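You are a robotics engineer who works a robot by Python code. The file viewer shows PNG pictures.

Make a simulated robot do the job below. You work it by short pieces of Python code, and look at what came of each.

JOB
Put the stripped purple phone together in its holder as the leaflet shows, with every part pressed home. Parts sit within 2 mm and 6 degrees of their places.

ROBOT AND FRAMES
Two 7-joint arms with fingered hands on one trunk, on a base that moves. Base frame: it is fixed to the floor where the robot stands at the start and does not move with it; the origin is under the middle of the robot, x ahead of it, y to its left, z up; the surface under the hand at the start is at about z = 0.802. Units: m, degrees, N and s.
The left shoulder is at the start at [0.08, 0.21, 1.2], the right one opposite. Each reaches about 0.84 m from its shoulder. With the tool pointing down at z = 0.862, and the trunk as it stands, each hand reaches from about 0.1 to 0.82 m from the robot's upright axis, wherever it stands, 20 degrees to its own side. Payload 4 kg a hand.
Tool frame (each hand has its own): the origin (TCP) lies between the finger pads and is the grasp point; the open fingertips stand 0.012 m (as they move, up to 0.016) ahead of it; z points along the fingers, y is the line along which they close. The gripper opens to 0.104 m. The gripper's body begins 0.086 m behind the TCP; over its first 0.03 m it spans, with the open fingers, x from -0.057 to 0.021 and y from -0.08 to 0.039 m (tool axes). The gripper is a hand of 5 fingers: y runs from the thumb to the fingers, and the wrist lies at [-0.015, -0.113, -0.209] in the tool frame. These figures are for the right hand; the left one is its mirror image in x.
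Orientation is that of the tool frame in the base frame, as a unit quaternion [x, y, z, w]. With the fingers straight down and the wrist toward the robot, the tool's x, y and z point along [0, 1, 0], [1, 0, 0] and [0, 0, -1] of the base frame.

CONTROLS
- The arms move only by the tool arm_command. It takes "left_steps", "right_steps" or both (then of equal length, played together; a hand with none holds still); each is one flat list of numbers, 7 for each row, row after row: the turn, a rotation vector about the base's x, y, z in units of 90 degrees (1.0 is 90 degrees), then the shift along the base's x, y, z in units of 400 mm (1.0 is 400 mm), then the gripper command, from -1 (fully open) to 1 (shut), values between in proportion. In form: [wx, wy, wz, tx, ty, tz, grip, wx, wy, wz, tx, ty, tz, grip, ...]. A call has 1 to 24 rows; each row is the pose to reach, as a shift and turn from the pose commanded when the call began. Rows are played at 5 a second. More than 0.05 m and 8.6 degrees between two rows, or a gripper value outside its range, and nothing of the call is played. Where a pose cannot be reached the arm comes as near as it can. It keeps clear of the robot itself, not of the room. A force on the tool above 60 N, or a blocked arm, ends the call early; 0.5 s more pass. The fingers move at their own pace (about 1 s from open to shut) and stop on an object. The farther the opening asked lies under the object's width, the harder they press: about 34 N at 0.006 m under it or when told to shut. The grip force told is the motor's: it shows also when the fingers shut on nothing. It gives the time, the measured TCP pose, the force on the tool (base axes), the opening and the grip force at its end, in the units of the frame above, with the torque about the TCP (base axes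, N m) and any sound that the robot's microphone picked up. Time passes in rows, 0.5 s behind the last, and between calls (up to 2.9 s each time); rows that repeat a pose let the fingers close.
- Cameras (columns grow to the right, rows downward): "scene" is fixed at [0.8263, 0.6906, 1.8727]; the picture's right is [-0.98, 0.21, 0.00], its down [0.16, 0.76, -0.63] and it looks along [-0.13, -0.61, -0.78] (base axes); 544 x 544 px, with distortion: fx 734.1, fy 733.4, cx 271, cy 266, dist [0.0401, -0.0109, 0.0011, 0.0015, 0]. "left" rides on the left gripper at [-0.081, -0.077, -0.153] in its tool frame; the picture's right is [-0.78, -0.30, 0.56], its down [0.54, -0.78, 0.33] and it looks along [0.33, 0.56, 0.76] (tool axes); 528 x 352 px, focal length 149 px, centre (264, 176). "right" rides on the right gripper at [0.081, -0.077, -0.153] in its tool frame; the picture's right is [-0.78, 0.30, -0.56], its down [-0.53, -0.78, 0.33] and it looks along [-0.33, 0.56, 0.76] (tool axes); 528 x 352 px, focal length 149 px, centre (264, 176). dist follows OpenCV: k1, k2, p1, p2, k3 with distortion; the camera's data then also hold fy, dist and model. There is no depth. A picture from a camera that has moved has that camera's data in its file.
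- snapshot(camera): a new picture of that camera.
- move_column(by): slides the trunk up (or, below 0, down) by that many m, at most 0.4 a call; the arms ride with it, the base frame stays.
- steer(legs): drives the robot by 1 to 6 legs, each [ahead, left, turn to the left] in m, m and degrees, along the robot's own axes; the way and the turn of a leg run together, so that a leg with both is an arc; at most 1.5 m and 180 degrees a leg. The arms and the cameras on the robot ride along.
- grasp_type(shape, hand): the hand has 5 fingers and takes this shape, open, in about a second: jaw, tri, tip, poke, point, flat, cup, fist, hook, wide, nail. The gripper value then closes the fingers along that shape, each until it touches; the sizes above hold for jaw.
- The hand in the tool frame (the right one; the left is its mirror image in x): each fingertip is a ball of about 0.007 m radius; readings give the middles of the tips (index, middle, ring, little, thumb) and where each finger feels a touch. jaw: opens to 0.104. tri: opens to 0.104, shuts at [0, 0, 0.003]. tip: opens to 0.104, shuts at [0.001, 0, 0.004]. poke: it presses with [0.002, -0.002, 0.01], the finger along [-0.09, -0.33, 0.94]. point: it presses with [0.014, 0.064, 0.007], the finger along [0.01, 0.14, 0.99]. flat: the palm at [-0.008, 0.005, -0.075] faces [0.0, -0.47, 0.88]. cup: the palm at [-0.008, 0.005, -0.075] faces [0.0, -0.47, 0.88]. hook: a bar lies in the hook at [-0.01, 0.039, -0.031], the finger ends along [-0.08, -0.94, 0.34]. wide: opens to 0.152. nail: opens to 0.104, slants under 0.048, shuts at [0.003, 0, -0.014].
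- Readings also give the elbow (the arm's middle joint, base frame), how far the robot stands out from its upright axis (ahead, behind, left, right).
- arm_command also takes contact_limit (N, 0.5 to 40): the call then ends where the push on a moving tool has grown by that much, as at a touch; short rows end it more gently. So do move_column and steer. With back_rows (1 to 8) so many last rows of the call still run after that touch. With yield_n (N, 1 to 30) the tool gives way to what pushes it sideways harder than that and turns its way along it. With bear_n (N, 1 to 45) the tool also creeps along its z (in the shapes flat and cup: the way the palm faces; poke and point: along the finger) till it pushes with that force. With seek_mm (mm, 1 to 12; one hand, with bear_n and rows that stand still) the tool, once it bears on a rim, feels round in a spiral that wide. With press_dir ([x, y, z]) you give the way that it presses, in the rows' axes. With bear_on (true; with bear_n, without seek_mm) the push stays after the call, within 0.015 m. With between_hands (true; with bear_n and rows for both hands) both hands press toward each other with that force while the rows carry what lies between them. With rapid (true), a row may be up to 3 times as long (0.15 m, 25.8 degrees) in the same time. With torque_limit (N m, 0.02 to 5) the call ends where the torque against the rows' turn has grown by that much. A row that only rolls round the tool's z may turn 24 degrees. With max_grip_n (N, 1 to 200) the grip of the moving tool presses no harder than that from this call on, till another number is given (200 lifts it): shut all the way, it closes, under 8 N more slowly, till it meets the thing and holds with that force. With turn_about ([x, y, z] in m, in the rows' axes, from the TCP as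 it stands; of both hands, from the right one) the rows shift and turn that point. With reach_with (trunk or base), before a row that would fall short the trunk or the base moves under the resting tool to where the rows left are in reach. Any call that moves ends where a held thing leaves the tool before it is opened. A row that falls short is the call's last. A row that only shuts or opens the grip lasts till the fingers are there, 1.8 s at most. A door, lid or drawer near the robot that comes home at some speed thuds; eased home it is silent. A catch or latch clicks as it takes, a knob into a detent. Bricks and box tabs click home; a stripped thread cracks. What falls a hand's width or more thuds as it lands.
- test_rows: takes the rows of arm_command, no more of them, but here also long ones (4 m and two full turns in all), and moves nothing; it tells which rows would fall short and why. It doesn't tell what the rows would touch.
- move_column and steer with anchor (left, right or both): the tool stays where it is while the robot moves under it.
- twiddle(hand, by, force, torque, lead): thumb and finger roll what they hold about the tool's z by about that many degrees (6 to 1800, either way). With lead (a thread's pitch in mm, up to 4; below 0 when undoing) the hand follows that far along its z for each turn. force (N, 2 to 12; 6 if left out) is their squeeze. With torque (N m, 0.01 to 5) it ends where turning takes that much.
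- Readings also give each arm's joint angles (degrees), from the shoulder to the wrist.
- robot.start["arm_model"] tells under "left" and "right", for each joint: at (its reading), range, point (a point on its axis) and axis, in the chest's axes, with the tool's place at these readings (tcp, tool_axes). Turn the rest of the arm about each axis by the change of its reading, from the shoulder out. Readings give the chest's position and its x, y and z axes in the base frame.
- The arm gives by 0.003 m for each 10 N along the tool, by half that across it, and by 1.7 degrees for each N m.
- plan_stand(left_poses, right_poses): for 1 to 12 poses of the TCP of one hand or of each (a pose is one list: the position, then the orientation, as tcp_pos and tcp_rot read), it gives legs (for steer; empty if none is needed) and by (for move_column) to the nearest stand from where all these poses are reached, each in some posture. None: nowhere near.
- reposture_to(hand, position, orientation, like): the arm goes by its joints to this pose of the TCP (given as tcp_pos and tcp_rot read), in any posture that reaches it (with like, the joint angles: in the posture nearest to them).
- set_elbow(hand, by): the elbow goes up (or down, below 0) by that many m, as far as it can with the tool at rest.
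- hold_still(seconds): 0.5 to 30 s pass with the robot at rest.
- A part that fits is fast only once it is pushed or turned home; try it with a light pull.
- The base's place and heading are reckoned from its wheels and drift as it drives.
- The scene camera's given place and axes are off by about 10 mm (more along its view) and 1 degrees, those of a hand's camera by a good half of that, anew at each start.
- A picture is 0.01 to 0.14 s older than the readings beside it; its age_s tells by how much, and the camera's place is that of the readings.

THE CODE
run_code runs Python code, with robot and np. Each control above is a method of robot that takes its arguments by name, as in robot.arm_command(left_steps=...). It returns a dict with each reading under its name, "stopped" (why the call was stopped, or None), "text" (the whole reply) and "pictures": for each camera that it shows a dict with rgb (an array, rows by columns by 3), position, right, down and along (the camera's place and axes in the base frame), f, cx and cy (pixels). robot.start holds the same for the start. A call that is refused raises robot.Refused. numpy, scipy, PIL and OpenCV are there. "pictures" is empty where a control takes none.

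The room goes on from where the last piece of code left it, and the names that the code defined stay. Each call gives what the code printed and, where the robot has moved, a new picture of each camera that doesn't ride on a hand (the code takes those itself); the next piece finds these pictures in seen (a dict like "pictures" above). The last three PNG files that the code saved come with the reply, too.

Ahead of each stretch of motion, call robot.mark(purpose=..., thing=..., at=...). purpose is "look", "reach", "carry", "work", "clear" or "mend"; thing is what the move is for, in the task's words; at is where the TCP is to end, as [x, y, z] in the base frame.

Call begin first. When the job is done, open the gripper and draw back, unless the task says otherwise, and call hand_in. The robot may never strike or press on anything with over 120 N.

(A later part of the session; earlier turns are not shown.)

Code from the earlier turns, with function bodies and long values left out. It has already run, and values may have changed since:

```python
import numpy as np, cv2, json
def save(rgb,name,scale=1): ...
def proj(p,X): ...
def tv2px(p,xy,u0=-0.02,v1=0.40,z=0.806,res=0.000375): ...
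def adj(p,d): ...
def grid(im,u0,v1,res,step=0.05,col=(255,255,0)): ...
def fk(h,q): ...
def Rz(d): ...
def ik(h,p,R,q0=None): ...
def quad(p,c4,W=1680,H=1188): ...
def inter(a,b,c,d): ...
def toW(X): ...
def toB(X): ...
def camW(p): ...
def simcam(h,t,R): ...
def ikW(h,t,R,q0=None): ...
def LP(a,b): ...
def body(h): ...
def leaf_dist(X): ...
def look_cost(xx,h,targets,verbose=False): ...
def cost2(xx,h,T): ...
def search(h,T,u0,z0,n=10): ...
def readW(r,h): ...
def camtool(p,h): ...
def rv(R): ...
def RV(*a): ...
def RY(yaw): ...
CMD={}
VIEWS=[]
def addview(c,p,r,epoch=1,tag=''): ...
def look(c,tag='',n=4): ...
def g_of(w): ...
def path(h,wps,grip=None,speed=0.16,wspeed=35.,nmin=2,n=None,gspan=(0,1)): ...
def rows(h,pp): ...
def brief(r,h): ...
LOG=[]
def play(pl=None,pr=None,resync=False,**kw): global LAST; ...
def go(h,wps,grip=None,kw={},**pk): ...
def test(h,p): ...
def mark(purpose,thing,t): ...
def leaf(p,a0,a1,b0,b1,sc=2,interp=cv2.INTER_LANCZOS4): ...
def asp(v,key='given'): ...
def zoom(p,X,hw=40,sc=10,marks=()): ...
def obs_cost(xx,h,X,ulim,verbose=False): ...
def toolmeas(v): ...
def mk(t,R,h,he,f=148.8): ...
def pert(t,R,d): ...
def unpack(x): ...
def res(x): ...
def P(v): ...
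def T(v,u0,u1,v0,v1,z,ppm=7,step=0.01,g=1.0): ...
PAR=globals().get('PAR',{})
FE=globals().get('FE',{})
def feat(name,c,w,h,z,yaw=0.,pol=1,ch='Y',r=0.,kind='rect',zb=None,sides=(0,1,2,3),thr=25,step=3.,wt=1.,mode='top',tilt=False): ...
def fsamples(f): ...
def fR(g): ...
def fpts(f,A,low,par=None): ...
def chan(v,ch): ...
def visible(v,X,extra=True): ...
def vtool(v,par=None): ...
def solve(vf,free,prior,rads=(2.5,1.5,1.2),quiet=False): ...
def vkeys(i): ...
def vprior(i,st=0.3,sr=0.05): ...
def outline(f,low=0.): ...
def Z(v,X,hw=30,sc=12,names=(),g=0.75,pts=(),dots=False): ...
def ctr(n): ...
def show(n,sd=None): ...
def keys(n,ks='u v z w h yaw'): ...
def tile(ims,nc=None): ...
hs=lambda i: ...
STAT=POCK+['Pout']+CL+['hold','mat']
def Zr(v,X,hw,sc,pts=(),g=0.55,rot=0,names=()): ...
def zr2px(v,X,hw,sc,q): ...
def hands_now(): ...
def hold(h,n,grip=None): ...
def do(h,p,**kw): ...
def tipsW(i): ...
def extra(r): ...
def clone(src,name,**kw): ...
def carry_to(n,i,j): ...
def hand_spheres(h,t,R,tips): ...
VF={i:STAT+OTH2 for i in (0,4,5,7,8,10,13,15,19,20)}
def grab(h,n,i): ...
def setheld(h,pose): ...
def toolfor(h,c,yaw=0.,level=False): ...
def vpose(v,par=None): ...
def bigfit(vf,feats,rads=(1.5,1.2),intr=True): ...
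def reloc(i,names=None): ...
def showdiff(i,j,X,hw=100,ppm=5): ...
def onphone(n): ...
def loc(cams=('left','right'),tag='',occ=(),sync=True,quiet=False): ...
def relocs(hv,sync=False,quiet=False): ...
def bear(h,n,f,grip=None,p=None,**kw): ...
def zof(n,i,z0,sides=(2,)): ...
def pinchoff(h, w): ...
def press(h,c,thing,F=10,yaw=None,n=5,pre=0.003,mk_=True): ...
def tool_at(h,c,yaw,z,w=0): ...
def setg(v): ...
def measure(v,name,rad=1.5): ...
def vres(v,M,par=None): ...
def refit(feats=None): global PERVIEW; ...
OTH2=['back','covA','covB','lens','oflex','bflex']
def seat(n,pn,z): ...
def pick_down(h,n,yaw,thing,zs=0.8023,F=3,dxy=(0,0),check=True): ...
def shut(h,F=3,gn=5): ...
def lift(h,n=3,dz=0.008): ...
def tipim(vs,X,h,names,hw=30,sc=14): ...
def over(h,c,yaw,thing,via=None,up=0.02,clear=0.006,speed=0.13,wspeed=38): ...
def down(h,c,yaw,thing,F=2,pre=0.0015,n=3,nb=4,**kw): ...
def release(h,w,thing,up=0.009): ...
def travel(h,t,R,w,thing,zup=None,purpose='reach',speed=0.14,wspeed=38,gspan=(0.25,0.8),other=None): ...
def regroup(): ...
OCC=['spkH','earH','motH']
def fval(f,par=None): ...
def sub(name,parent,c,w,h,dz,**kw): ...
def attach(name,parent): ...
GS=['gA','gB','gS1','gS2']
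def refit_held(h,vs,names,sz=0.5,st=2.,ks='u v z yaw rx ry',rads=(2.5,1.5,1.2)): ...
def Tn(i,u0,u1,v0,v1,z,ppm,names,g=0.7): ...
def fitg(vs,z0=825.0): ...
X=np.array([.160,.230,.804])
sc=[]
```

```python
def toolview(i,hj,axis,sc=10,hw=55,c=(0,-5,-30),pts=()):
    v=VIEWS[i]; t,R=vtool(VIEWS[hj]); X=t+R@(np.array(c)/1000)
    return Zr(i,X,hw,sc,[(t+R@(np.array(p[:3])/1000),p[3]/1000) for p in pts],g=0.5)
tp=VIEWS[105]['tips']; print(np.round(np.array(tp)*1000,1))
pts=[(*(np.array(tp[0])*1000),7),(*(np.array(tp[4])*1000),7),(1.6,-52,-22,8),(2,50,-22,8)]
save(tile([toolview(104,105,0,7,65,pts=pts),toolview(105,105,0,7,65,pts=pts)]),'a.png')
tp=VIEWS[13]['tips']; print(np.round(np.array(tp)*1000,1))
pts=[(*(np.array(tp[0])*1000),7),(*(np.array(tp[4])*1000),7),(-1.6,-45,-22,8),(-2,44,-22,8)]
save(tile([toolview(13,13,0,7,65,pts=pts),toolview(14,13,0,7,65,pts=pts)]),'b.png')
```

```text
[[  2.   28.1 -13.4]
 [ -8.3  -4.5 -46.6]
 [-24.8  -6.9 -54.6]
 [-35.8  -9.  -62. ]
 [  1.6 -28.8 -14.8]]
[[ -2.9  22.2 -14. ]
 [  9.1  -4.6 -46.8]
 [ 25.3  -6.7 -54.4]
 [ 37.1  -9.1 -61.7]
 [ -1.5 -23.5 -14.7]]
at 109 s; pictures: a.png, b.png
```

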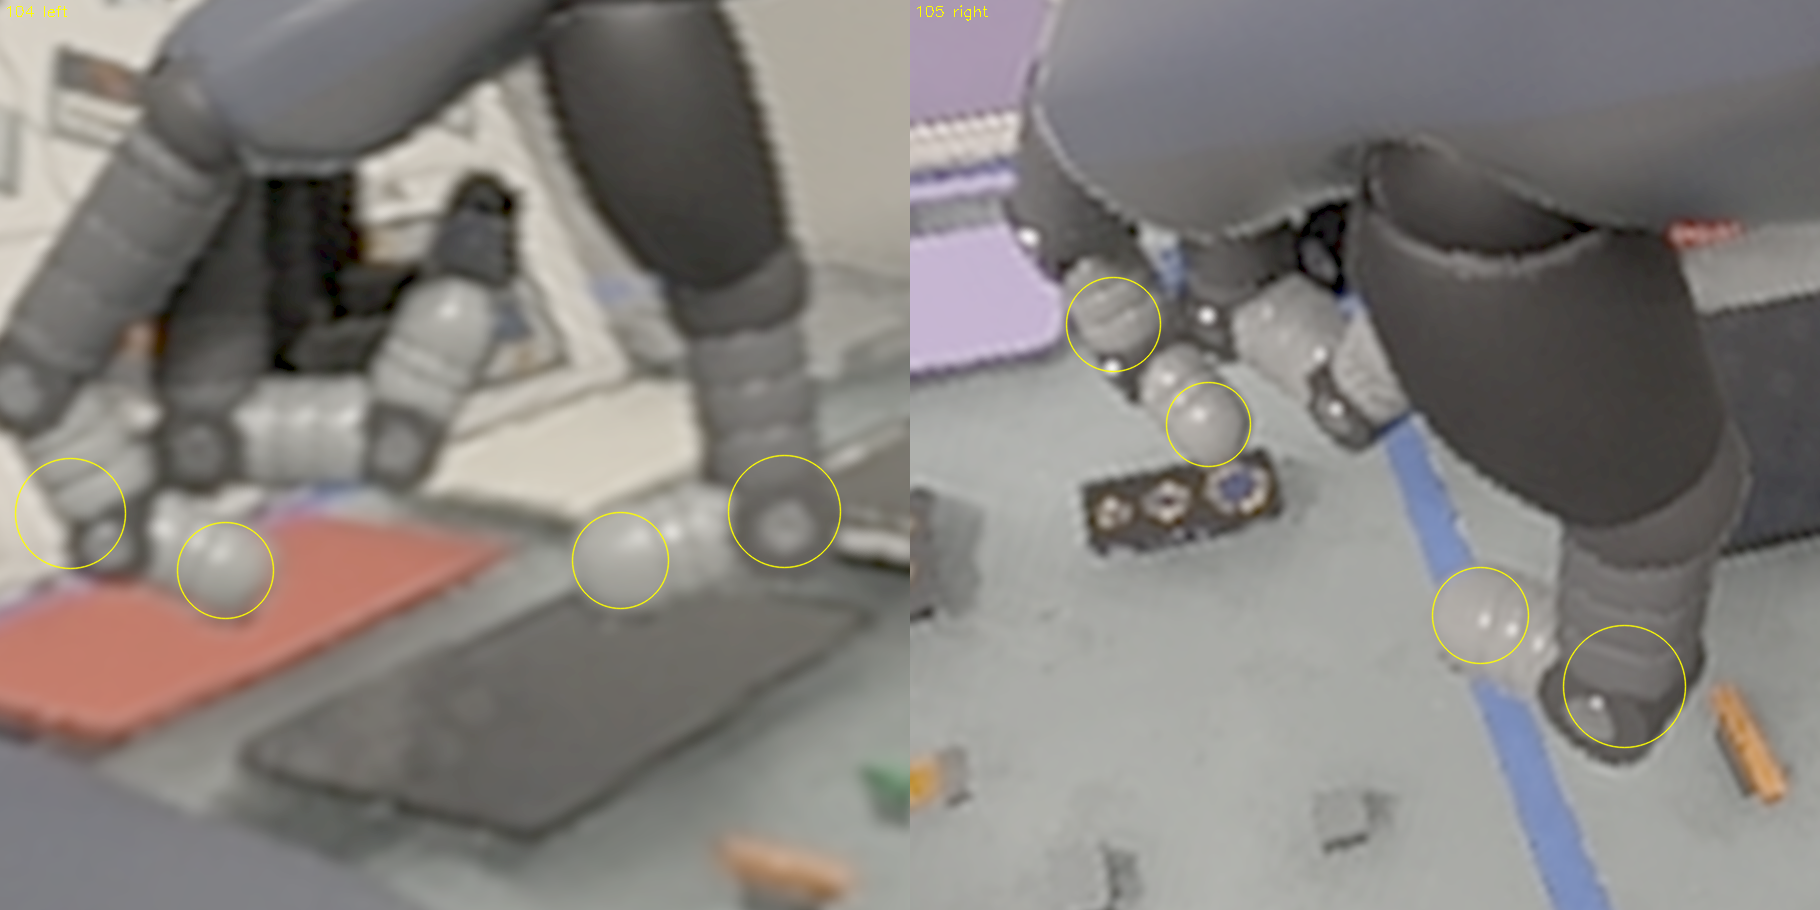

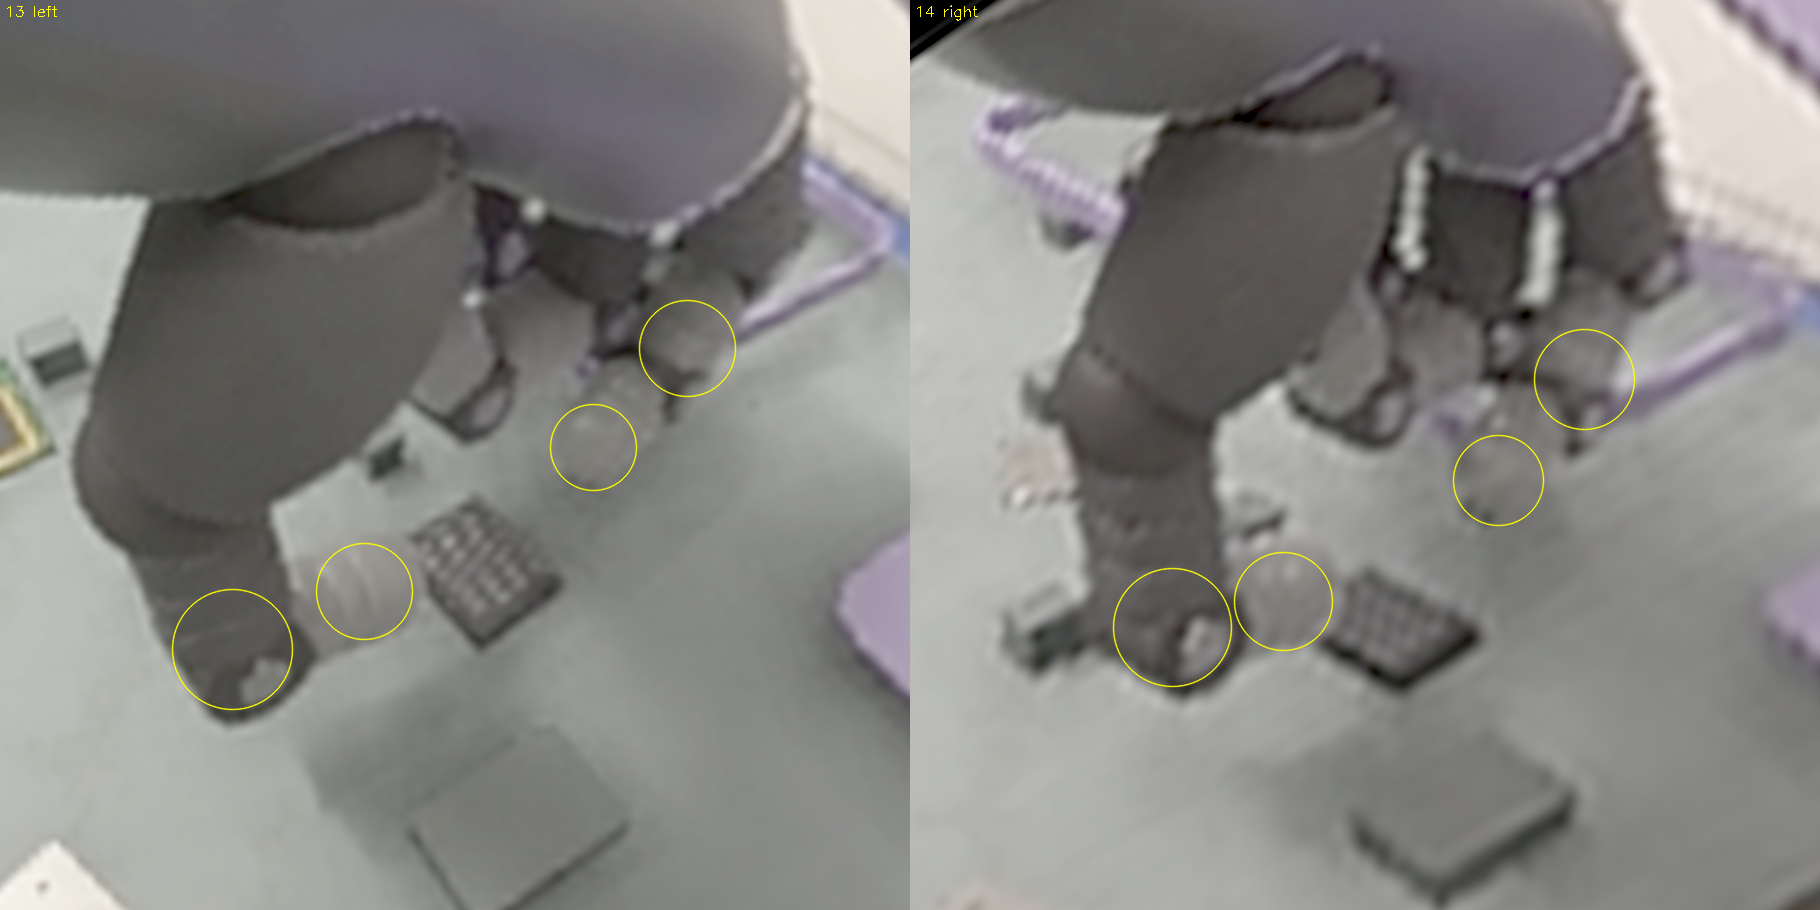

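```python
POSTS=[(146,241.5,4,4),(146,201,4,4),(202,242,4,4),(202,201.5,4,4)]
def clear_of(h,t,yaw,w,obs):
    """t: TCP (u,v) mm; gap of thumb / index low parts to boxes"""
    R=RY(yaw)[:2,:2]; s=-1 if h=='left' else 1; out=[]
    for x,y0,y1,r0,r1 in ((s*1.5,-(w/2+7),-(w/2+29),7.3,7.8),(s*2.5,w/2+7,w/2+25,7,6.5)):
        k=np.linspace(0,1,20); Pp=np.asarray(t)+np.c_[np.full(20,x),y0+(y1-y0)*k]@R.T; rr=r0+(r1-r0)*k
        out.append([round(float((np.linalg.norm(np.maximum(np.abs(Pp-o[:2])-o[2:4],0),axis=1)-rr).min()),1) for o in map(np.array,obs)])
    return out
feat('shS',(160.3,230.3),18,14,804.2,-28,pol=1,ch='RB',thr=4,step=2.5)
sd=solve({i:['shS'] for i in (0,76,21,5,4)},keys('shS','u v yaw w h'),{'shS.w':(18,1),'shS.h':(14,1)},(3,2,1.5)); show('shS',sd)
c=ctr('shS')[:2]*1000
for yaw in (-55,-50,-47,-44,-40,-15,-12,-8,-4):
    for dx in (-3,0,3):
        R=RY(yaw)[:2,:2]; t=c-R@np.array([-2.2+dx,-0.8])
        g=[np.min(clear_of('left',t,yaw,w,POSTS),axis=1) for w in (27,10)]
        print(yaw,dx,np.min(g,axis=0),end=' | ')
    print()
```

```text
fit {0: (24, 0.14), 76: (23, 0.29), 21: (21, 0.16), 5: (20, 0.26), 4: (24, 0.13)}
shS u=160.36±0.14 v=231.47±0.13 w=18.20±0.27 h=14.33±0.25 z=804.20 yaw=-29.67±1.22 t=0.00
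-55 -3 [2.1 5.9] | -55 0 [4.1 2.9] | -55 3 [ 1.1 -0.1] | 
-50 -3 [3.1 9.2] | -50 0 [1.4 6.2] | -50 3 [-1.6  3.2] | 
-47 -3 [ 2.8 10.9] | -47 0 [-0.2  8.2] | -47 3 [-3.2  5.2] | 
-44 -3 [ 1.1 10.3] | -44 0 [-1.9 10.1] | -44 3 [-4.9  7.1] | 
-40 -3 [-1.1  9.5] | -40 0 [-4.1 11.8] | -40 3 [-7.1  9.6] | 
-15 -3 [-7.8  4.1] | -15 0 [-7.3  7. ] | -15 3 [-4.3  9.9] | 
-12 -3 [-7.8  3.4] | -12 0 [-5.4  6.3] | -12 3 [-2.4  9.3] | 
-8 -3 [-5.9  2.5] | -8 0 [-2.9  5.4] | -8 3 [0.1 8.4] | 
-4 -3 [-3.4  1.6] | -4 0 [-0.5  4.6] | -4 3 [2.5 7.5] | 
at 109 s; pictures: none, as the robot has not moved
```

```python
CMD['left']=(vtool(VIEWS[104])[0]+[0,0,-0.0033],CMD['left'][1]) if False else CMD['left']
tL=np.array([.021,.160,.870]); RL=RY(-33)
t0,R0=CMD['left']
pl=path('left',[(t0+[-0.004,0.002,0.022],Rz(2)@R0),(np.array([.24,.095,.865]),RY(-76)),(tL,RL)],g_of(0.027),speed=0.16,gspan=(0.3,0.9))
PAR['blue.u']=469.; PAR['blue.v']=307.5; PAR['blue.w']=24.; PAR['blue.h']=31.
tR,RR=tool_at('right',ctr('blue'),0,0.8125)
pr=path('right',[(np.array([.474,.24,.855]),RY(14)),(tR+[0,-0.008,0.016],RY(1)),(tR,RR)],g_of(0.041),n=len(pl))
print(len(pl)); print(robot.test_rows(left_steps=rows('left',pl),right_steps=rows('right',pr))['text'])
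```

```text
11
every row is in reach
left fingertips at the last pose, as now bent (base frame): [[0.925, 0.106, 0.882], [0.937, 0.114, 0.923], [0.954, 0.12, 0.93], [0.964, 0.122, 0.935], [0.927, 0.118, 0.883]]
right fingertips at the last pose, as now bent (base frame): [[0.707, -0.317, 0.826], [0.677, -0.3, 0.859], [0.663, -0.308, 0.867], [0.654, -0.314, 0.874], [0.669, -0.274, 0.827]]
at 109 s; pictures: scene
```

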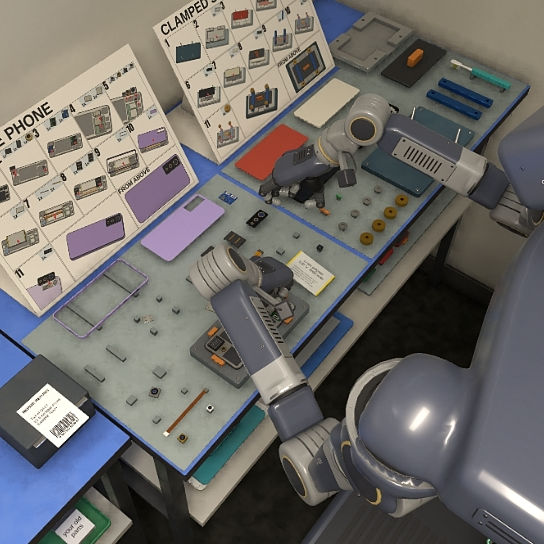

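```python
print(np.round([p[0]*1000 for p in pl[:4]],1))
pl=[(t0+[0,0,0.012],R0,1.0)]+path('left',[(t0+[-0.006,0.002,0.03],Rz(3)@R0),(np.array([.24,.095,.865]),RY(-76)),(tL,RL)],g_of(0.027),speed=0.16,gspan=(0.3,0.9))
pr=path('right',[(np.array([.474,.24,.855]),RY(14)),(tR+[0,-0.008,0.016],RY(1)),(tR,RR)],g_of(0.041),n=len(pl))
print(np.round([p[0]*1000 for p in pl[:4]],1))
mark('reach','the blue sub-board',tR)
r=play(pl,pr)
vs=loc(('left','right','scene'),tag='blue_hover')
X=ctr('blue')
save(tile([Tn(vs[1],.44,.50,.275,.34,.8036,14,['blue']),Zr(vs[1],X,32.5,14)]),'a.png')
save(tile([P(VIEWS[vs[0]])['rgb'],P(VIEWS[vs[1]])['rgb']]),'c.png',1.7)
```

```text
[[299.4  69.7 832.5]
 [286.3  75.8 848.2]
 [257.8  88.  861.7]
 [227.   99.7 865.7]]
[[302.7  68.1 824.6]
 [299.8  69.  834.3]
 [289.2  73.3 850. ]
 [261.1  86.2 861.6]]
[112.0] left read [ 20.3 159.7 866.9] [  0.2   0.3 -32.8] cmd [ 21. 160. 870.] [ -0.  -0. -33.] F [ 0.2 -0.1 -0.9] w 0.0269 gf 0.0 stopped None {}
[112.0] right read [470.6 307.6 812.5] [0.  0.1 0.3] cmd [471.2 308.3 812.5] [-0. -0.  0.] F [-0.1 -0.9  0.7] w 0.042 gf 0.0 stopped None {}
view 106 left: tool [ 20.89 159.53 866.14] [  0.23   0.15 -32.8 ] minus cmd [-0.11 -0.47 -3.86] d [ 0.36 -0.3  -0.68 -0.05 -0.07 -0.01] n 452 res 0.09
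view 107 right: tool [470.56 306.44 813.05] [0.11 0.08 0.23] minus cmd [-0.64 -1.86  0.55] d [ 0.14 -0.85  0.45  0.06 -0.    0.  ] n 160 res 0.14
phone shift [-0.44  0.35  0.04]
at 112 s; pictures: scene, a.png, c.png
```

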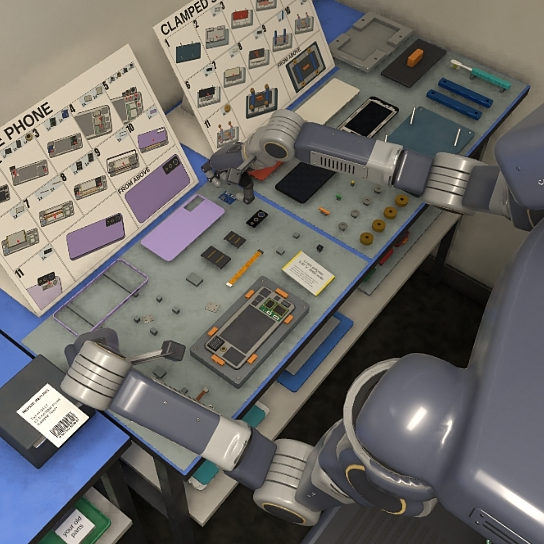

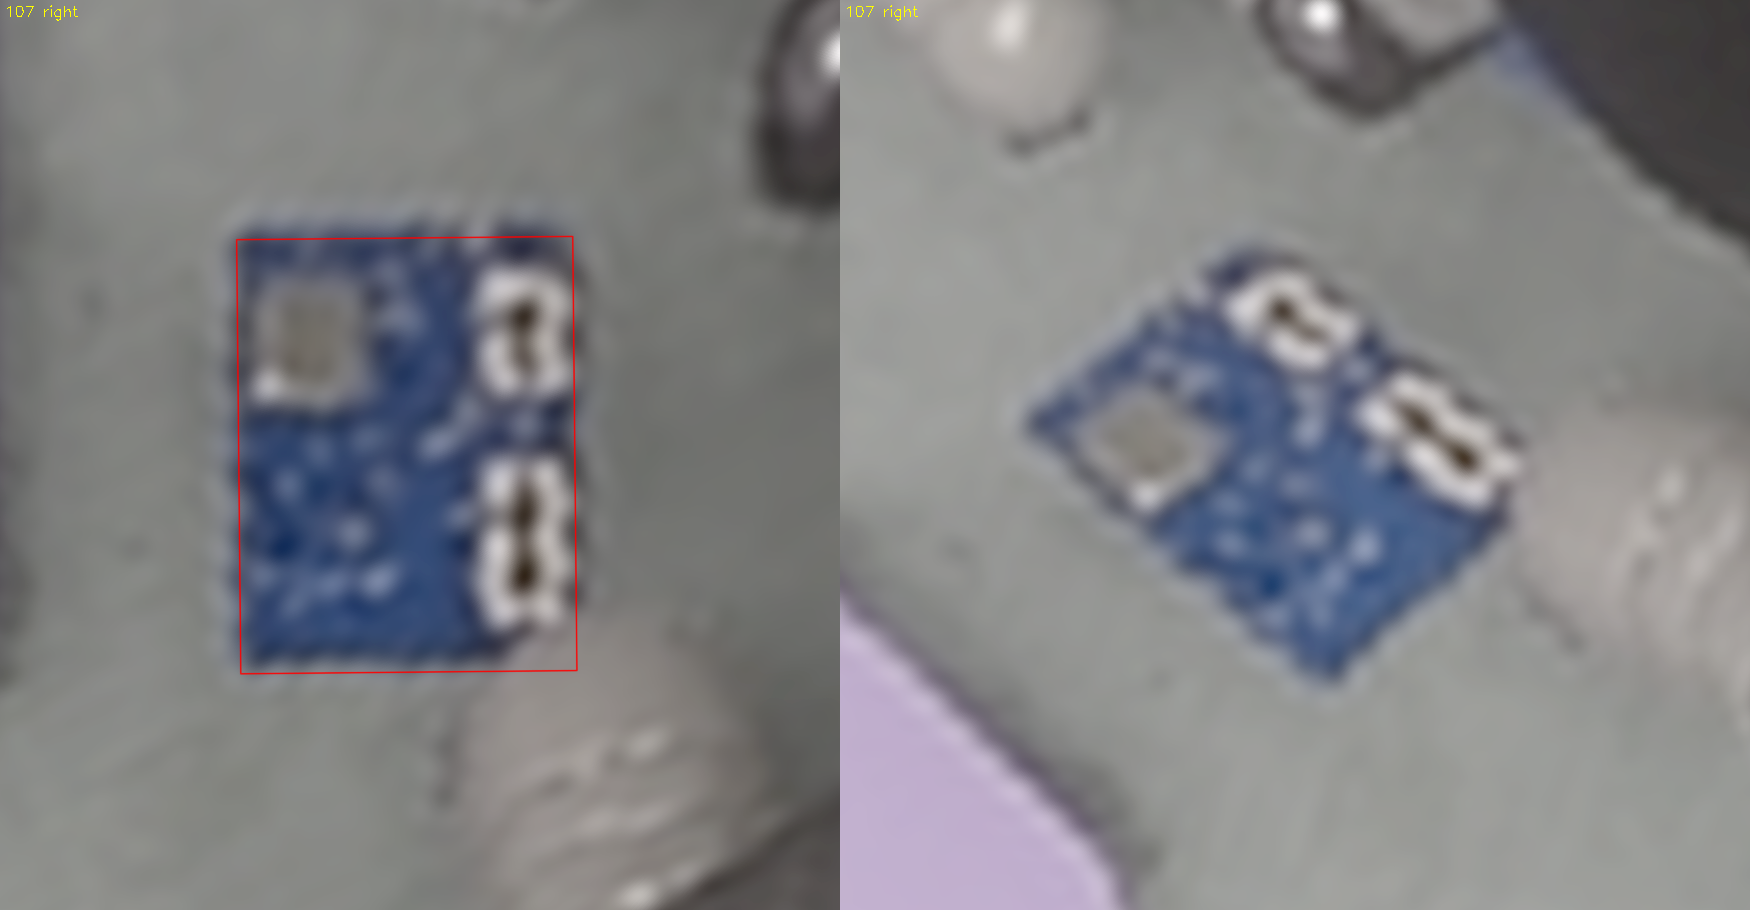

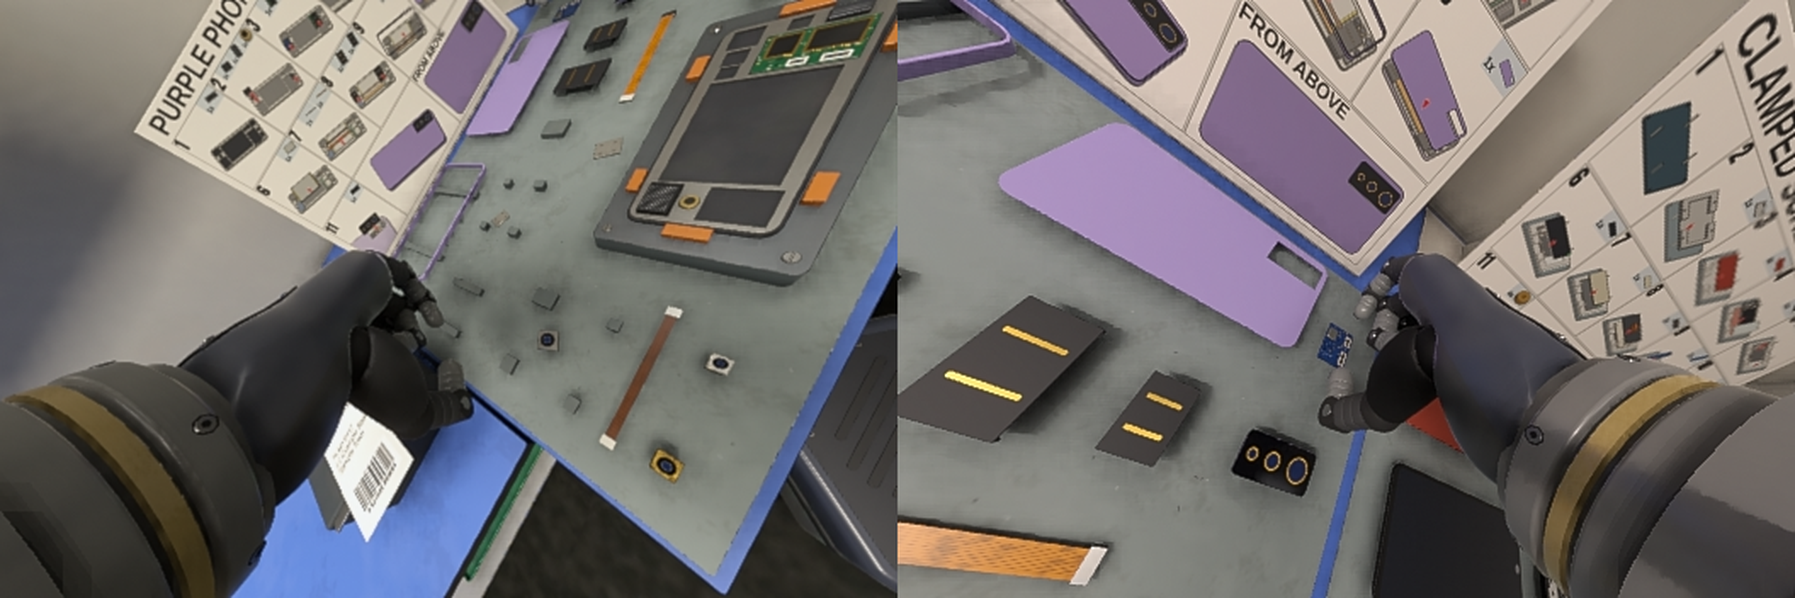

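```python
import copy
PAR0=dict(PAR)
cov=['Pmain','Pear','Pspk','Pmot']
for i in (106,107): VF[i]=[n for n in STAT+OTH2 if n not in cov]
refit()
regroup(); seat('motH','Pmot',825.7); seat('greenH','Pmain',824.15)
relocs([106,107],sync=True)
for n in ['back','covA','covB','lens','oflex','bflex','Pblue','Pmain']: show(n)
feat('blue',(469,307.5),24,31,803.6,0,pol=-1,ch='Y',thr=12,step=2.5,mode='sil',zb=802.4,sides=(0,1,2,3))
print(FE['blue'], PAR['blue.t'])
feat('blue',(469,307.5),24,31,803.6,0,pol=1,ch='BR',thr=10,step=2.5)
sd=solve({107:['blue']},keys('blue','u v yaw w h'),{},(2.5,1.5,1.2)); show('blue',sd)
save(tile([Tn(107,.44,.50,.275,.34,.8036,14,['blue']),Zr(107,X,32.5,14,names=['blue'])]),'a.png')
```

```text
fit {0: (797, 0.05), 4: (736, 0.08), 5: (753, 0.06), 7: (417, 0.09), 8: (648, 0.07), 10: (301, 0.07), 13: (169, 0.08), 15: (125, 0.06), 19: (189, 0.08), 20: (645, 0.08), 6: (40, 0.05), 21: (565, 0.08), 31: (575, 0.07), 52: (650, 0.08), 53: (622, 0.07), 56: (633, 0.09), 60: (657, 0.07), 68: (553, 0.09), 106: (493, 0.08), 107: (164, 0.05)}
left ['1.23±0.27', '1.81±0.27', '-1.22±0.69', '-0.16±0.03', '0.06±0.03', '0.13±0.06', '148.80±0.00', '263.50±0.00', '175.50±0.00', '0.17±0.01']
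right ['0.52±0.44', '-3.23±0.44', '-6.43±0.72', '-0.22±0.04', '0.01±0.04', '-0.50±0.07', '148.80±0.00', '263.50±0.00', '175.50±0.00', '0.10±0.01']
{4: [0.57, -0.32, 0.33, -0.07, 0.01, -0.02], 5: [-0.67, -0.45, 0.23, 0.01, -0.01, 0.02], 7: [0.5, -0.11, -0.71, -0.15, 0.02, -0.03], 8: [0.24, 0.53, -0.0, 0.02, 0.02, -0.01], 10: [-0.26, -0.42, -0.09, -0.03, 0.01, 0.01], 13: [0.6, 0.37, -0.33, -0.04, -0.05, -0.02], 15: [-0.66, 0.3, -0.72, 0.07, -0.02, -0.0], 19: [-0.37, 0.51, -0.17, -0.0, -0.02, 0.02], 20: [0.02, 0.55, 0.04, 0.02, 0.01, 0.0], 6: [-0.1, 0.32, 0.15, 0.02, 0.01, -0.0], 21: [-0.33, -0.18, 0.87, 0.07, 0.09, -0.0], 31: [-0.04, -0.8, 0.83, 0.13, 0.05, 0.02], 52: [0.19, -0.1, 0.0, 0.08, -0.04, 0.01], 53: [-0.26, -0.08, -0.48, -0.07, -0.02, -0.02], 56: [0.46, 0.05, 0.18, -0.03, -0.0, 0.05], 60: [-0.77, 0.09, -0.17, -0.08, -0.01, 0.02], 68: [0.49, 0.4, 0.5, 0.02, 0.04, -0.03], 106: [0.26, -0.24, -0.59, -0.04, -0.06, -0.02], 107: [0.12, -0.44, 0.31, 0.02, -0.01, 0.02]}
view 106 left: tool [ 20.77 159.57 866.2 ] [  0.24   0.16 -32.8 ] minus cmd [-0.12  0.04  0.05] d [ 0.24 -0.26 -0.62 -0.04 -0.06 -0.01] n 452 res 0.08
view 107 right: tool [470.54 306.85 812.91] [0.07 0.07 0.25] minus cmd [-0.02  0.41 -0.14] d [ 0.12 -0.44  0.31  0.02 -0.01  0.02] n 164 res 0.05
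phone shift [-0.47  0.35  0.04]
back u=353.29 v=324.65 w=165.23 h=78.86 z=811.13 yaw=0.12 t=0.00
covA u=333.62 v=223.86 w=30.16 h=49.14 z=813.62 yaw=0.17 t=0.00
covB u=388.55 v=224.01 w=24.00 h=35.02 z=813.67 yaw=0.20 t=0.00
lens u=456.53 v=224.14 w=45.23 h=21.58 z=811.69 yaw=0.07 t=0.00
oflex u=353.37 v=169.67 w=89.99 h=9.02 z=805.08 yaw=2.48 t=0.00
bflex u=72.49 v=59.42 w=84.00 h=5.59 z=805.10 yaw=1.06 t=0.00
Pblue u=185.58 v=57.35 w=24.77 h=31.65 z=824.10 yaw=0.20 t=0.00
Pmain u=301.56 v=63.25 w=30.55 h=44.63 z=824.10 yaw=0.20 t=0.00
{'name': 'blue', 'pol': -1, 'ch': 'Y', 'r': 0.0, 'kind': 'rect', 'sides': (0, 1, 2, 3), 'thr': 12, 'step': 2.5, 'wt': 1.0, 'mode': 'sil', 'k': {'u': 'blue.u', 'v': 'blue.v', 'w': 'blue.w', 'h': 'blue.h', 'z': 'blue.z', 'yaw': 'blue.yaw', 't': 'blue.t', 'rx': 'blue.rx', 'ry': 'blue.ry'}} 802.4
fit {107: (26, 0.13)}
blue u=468.85±0.27 v=308.76±0.14 w=24.00±0.55 h=31.24±0.28 z=803.60 yaw=0.66±0.83 t=0.00
at 112 s; pictures: a.png
```

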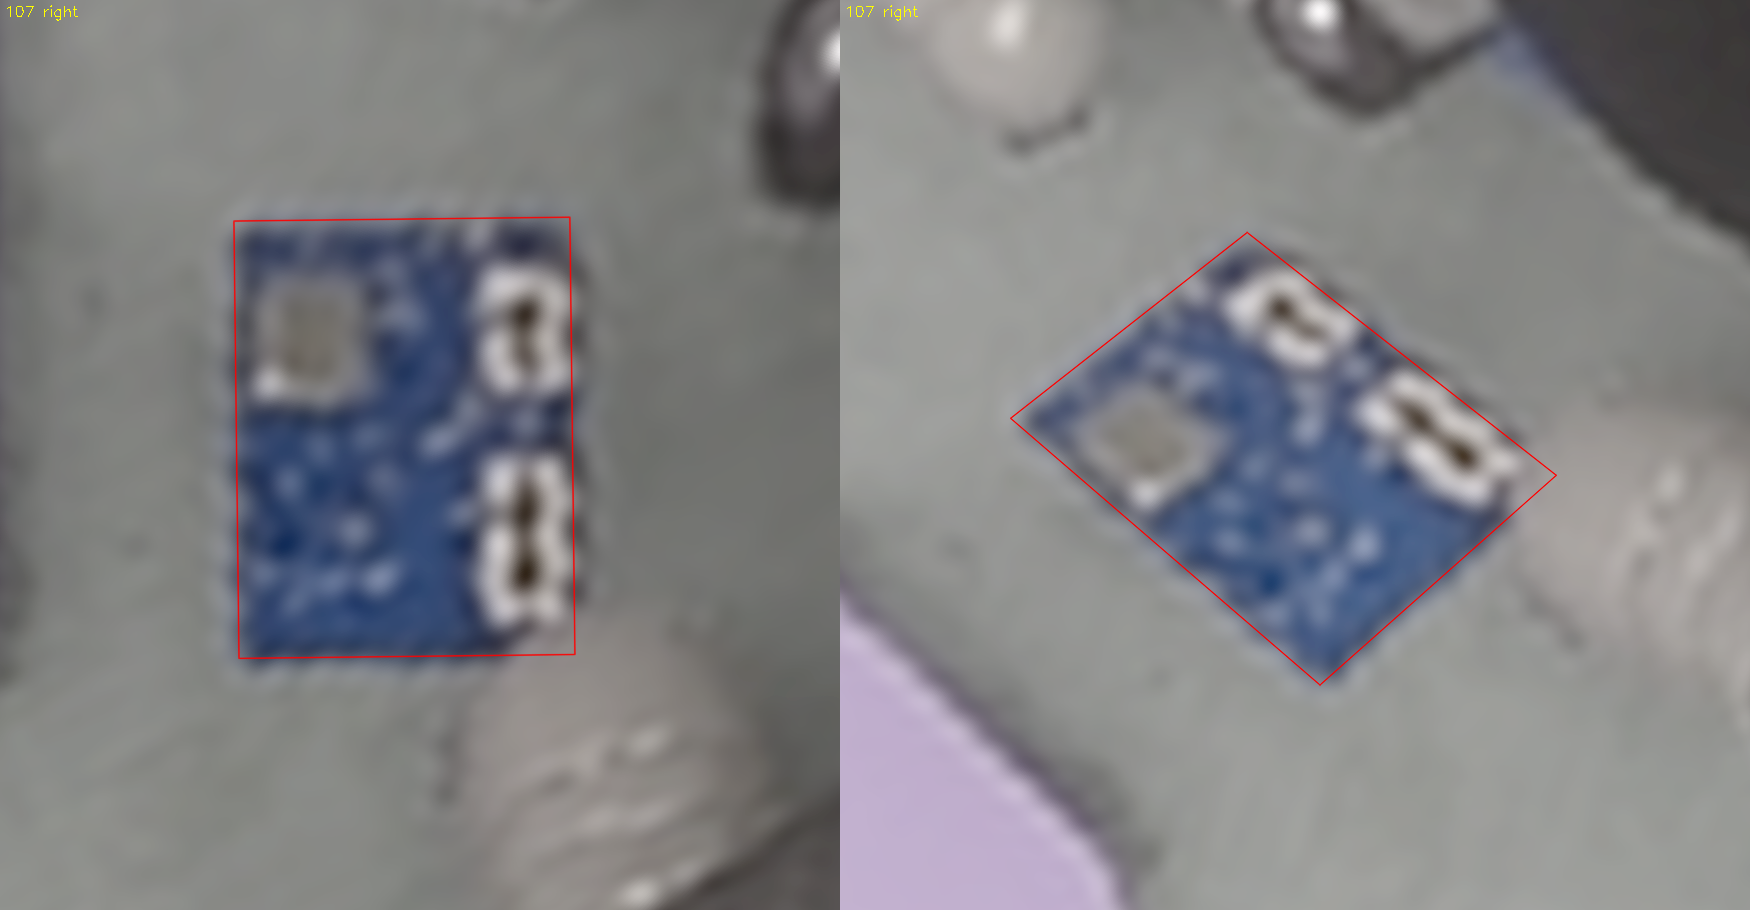

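```python
feat('blue',(469,308.5),24,31,803.6,0,pol=-1,ch='Y',thr=12,step=2.5,mode='sil',zb=1.0)
sub('bS1','blue',(8.0,7.4),5.4,9.0,1.0,pol=1,ch='Y',thr=15,step=2)
sub('bS2','blue',(8.0,-7.6),5.4,11.6,1.0,pol=1,ch='Y',thr=15,step=2)
sub('bU','blue',(-7.0,7.0),8,9,1.0,pol=-1,ch='BR',thr=8,step=2)
BS=['bS1','bS2','bU']
sd=solve({107:['blue']},keys('blue','u v yaw'),{},(2.0,1.5,1.2)); show('blue',sd)
for n in BS:
    sd=solve({107:[n]},keys(n,'u v w h'),{},(2.0,1.5,1.2)); print(n,[round(PAR[n+'.'+k],2) for k in 'uvwh'])
im0=Tn(107,.44,.50,.275,.34,.8036,14,['blue']+BS)
vs=pick_down('right','blue',0.,'the blue sub-board')
sd=solve({vs[1]:['blue']+BS},keys('blue','u v yaw'),{},(2.0,1.5,1.2)); show('blue',sd)
save(tile([im0,Zr(vs[1],ctr('blue'),32.5,14,names=['blue'])]),'a.png')
```

```text
fit {107: (33, 0.12)}
blue u=469.13±0.13 v=308.51±0.13 w=24.00 h=31.00 z=803.60 yaw=0.46±0.69 t=1.00
fit {107: (12, 0.04)}
bS1 [np.float64(7.76), np.float64(7.41), np.float64(5.78), np.float64(8.46)]
fit {107: (12, 0.06)}
bS2 [np.float64(7.79), np.float64(-7.53), np.float64(5.58), np.float64(11.35)]
fit {107: (13, 0.09)}
bU [np.float64(-6.79), np.float64(6.41), np.float64(7.44), np.float64(9.16)]
[113.7] right read [469.8 309.2 794.9] [ 0.   0.1 -0.2] cmd [471.3 309.3 800. ] [0. 0. 0.] F [-0.2  0.4  1.9] w 0.0413 gf 0.1 stopped None {'left_mean force': [-0.05, 0.1, 0.12], 'right_mean force': [-0.12, -0.33, 2.29], 'right_touch': [[0.005, 0.0249, -0.0074], None, None, None, None]}
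view 109 left: tool [ 20.93 159.4  866.08] [  0.28   0.23 -32.88] minus cmd [ 0.17 -0.17 -0.11] d [ 0.23 -0.34 -0.51 -0.07 -0.04  0.01] n 444 res 0.11
view 110 right: tool [470.67 310.   795.55] [ 0.24  0.14 -0.24] minus cmd [-0.66  0.69  1.1 ] d [ 0.24  0.18 -0.22  0.12  0.01 -0.02] n 138 res 0.05
phone shift [-0.53  0.33  0.04]
part in tool frame [ 1.6 -1.5 -8.1] tips [0.0002, 0.0277, -0.0136] [0.0007, -0.0275, -0.0151]
fit {110: (68, 0.13)}
blue u=469.20±0.08 v=308.51±0.10 w=24.00 h=31.00 z=803.60 yaw=0.10±0.46 t=1.00
at 114 s; pictures: scene, a.png
```

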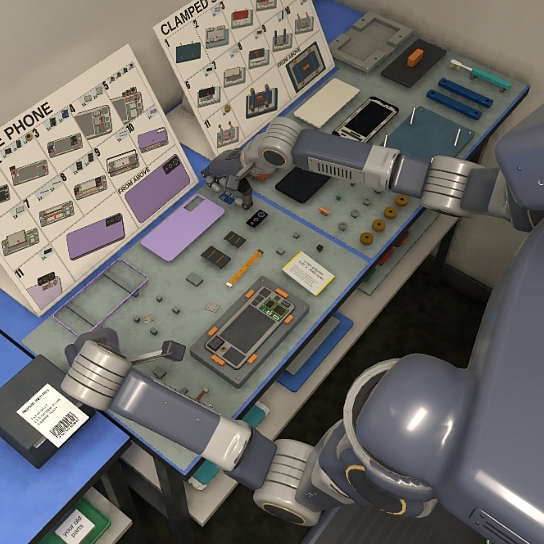

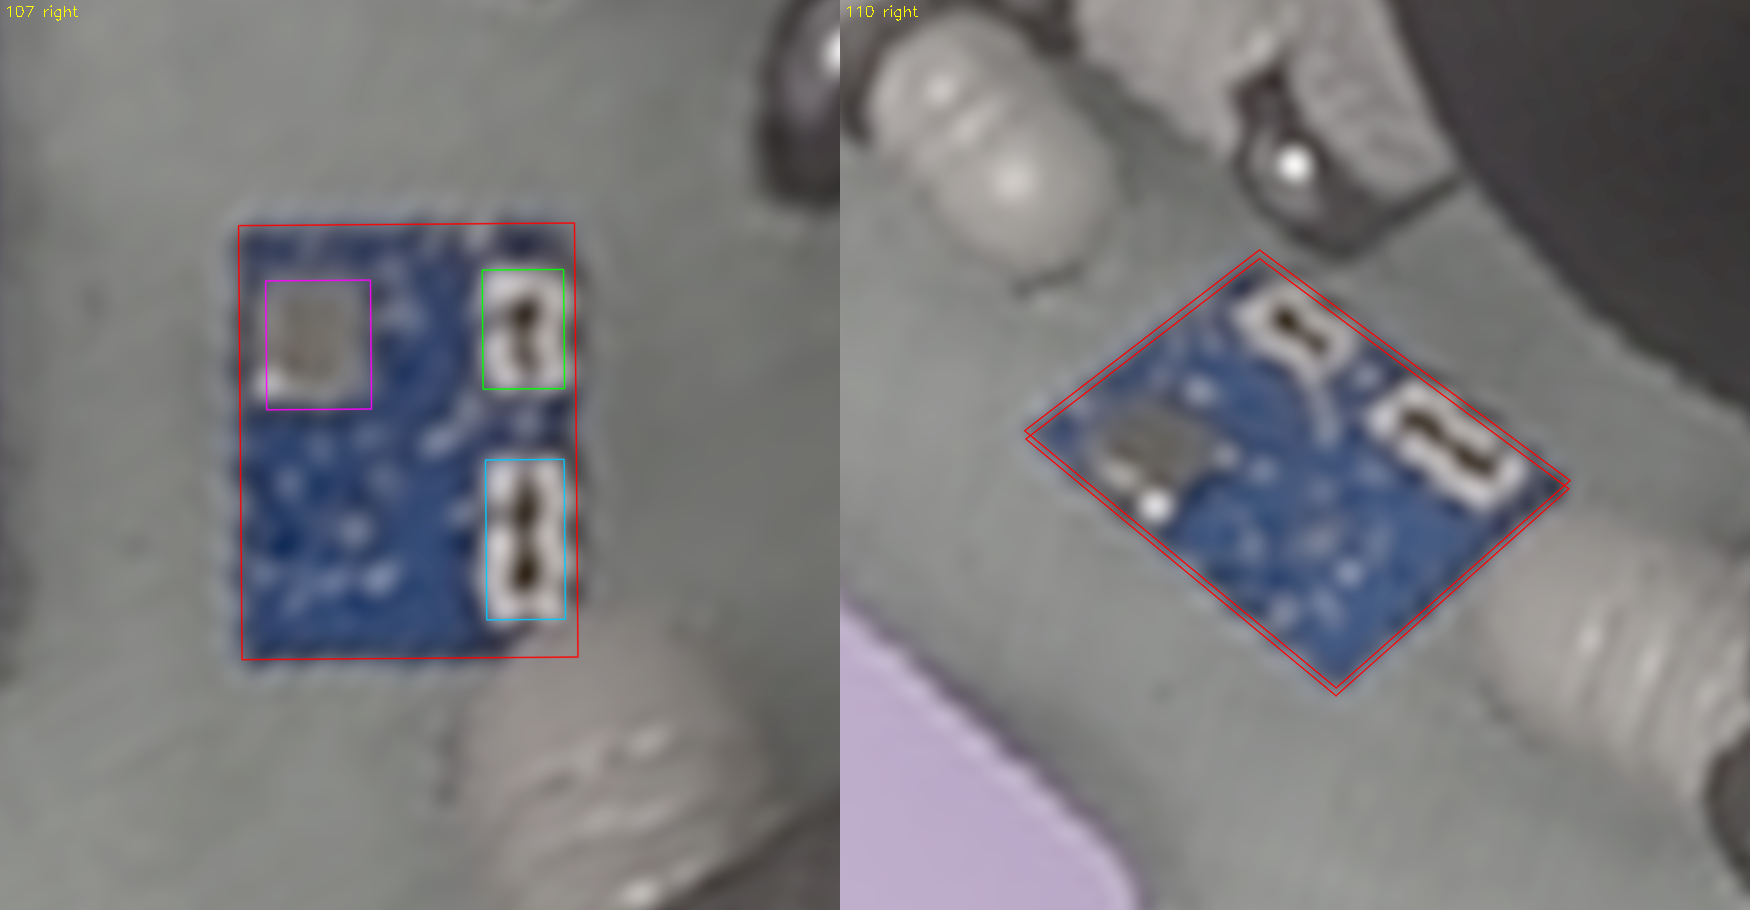

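```python
h='right'
r=shut(h,3)
vs=loc(tag='blue_shut',sync=False)
clone('blue','blueH')
for n in BS: attach(n,'blueH')
sd=solve({vs[1]:['blueH']+BS},keys('blueH','u v z yaw rx ry'),{'blueH.z':(803.7,0.4),'blueH.rx':(0,1.5),'blueH.ry':(0,1.5)},(2.5,1.5,1.2)); show('blueH',sd)
grab(h,'blueH',vs[1]); im0=Zr(vs[1],ctr('blueH'),32.5,14,names=['blueH'])
mark('carry','the blue sub-board',toolfor(h,ctr('Pblue')+[0,0,0.003],0)[0])
r=lift(h,3)
setheld(h,readW(r,h)); vs=loc(tag='blue_lift',occ=['blueH']); setheld(h,vtool(VIEWS[vs[1]]))
refit_held(h,vs[1:],['blueH']+BS)
save(tile([im0,Zr(vs[1],ctr('blueH'),32.5,14,names=['blueH'])]),'a.png')
```

```text
[115.0] right read [469.7 310.2 794. ] [ 0.   0.1 -0.2] cmd [471.3 309.3 794.4] [0. 0. 0.] F [ 0.8 -0.7  3.3] w 0.0261 gf 4.9 stopped None {'left_mean force': [-0.43, 0.05, 0.08], 'right_mean force': [0.22, -0.31, 3.45], 'right_touch': [[0.0004, 0.0133, -0.0079], None, None, None, [0.0015, -0.0178, -0.0079]]}
[0.0028, 0.0189, -0.014] [0.0019, -0.0225, -0.0152]
view 111 left: tool [ 20.98 159.34 866.05] [  0.26   0.22 -32.88] minus cmd [ 0.21 -0.23 -0.14] d [ 0.16 -0.32 -0.65 -0.09 -0.05  0.01] n 449 res 0.09
view 112 right: tool [470.95 309.34 795.22] [ 0.09  0.14 -0.25] minus cmd [-0.38  0.03  2.37] d [ 0.58 -0.76  0.68  0.01 -0.01 -0.02] n 138 res 0.05
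phone shift [-0.53  0.34  0.03]
fit {112: (60, 0.12)}
blueH u=468.79±0.21 v=307.71±0.23 w=24.00 h=31.00 z=803.79±0.38 yaw=-1.86±0.56 t=1.00 rx=0.06±0.79 ry=-1.09±0.85
in hand [ 2.18 -1.62 -8.57] yaw -1.61
[116.1] right read [471.  309.8 817.2] [ 0.   0.1 -0.2] cmd [471.3 309.3 816.8] [0. 0. 0.] F [0.4 0.  0.2] w 0.0245 gf 4.8 stopped None {'right_touch': [[-0.0019, 0.0145, -0.0085], None, None, None, [0.0014, -0.0161, -0.008]]}
[0.0026, 0.0192, -0.0124] [0.0023, -0.0223, -0.0141]
view 113 left: tool [ 21.08 159.69 865.98] [  0.23   0.21 -32.89] minus cmd [ 0.31  0.12 -0.21] d [ 0.22 -0.3  -0.6  -0.11 -0.05  0.  ] n 458 res 0.1
view 114 right: tool [472.19 309.83 817.85] [ 0.05  0.05 -0.26] minus cmd [0.86 0.52 1.  ] d [ 0.5   0.04  0.13  0.03 -0.02 -0.02] n 164 res 0.06
phone shift [-0.52  0.33  0.03]
fit {114: (57, 0.12)}
blueH u=469.75±0.26 v=307.98±0.28 w=24.00 h=31.00 z=826.45±0.47 yaw=-0.94±0.59 t=1.00 rx=-1.19±0.91 ry=-1.58±0.94
in hand [ 2.44 -1.85 -8.6 ] yaw -0.68
at 116 s; pictures: scene, a.png
```

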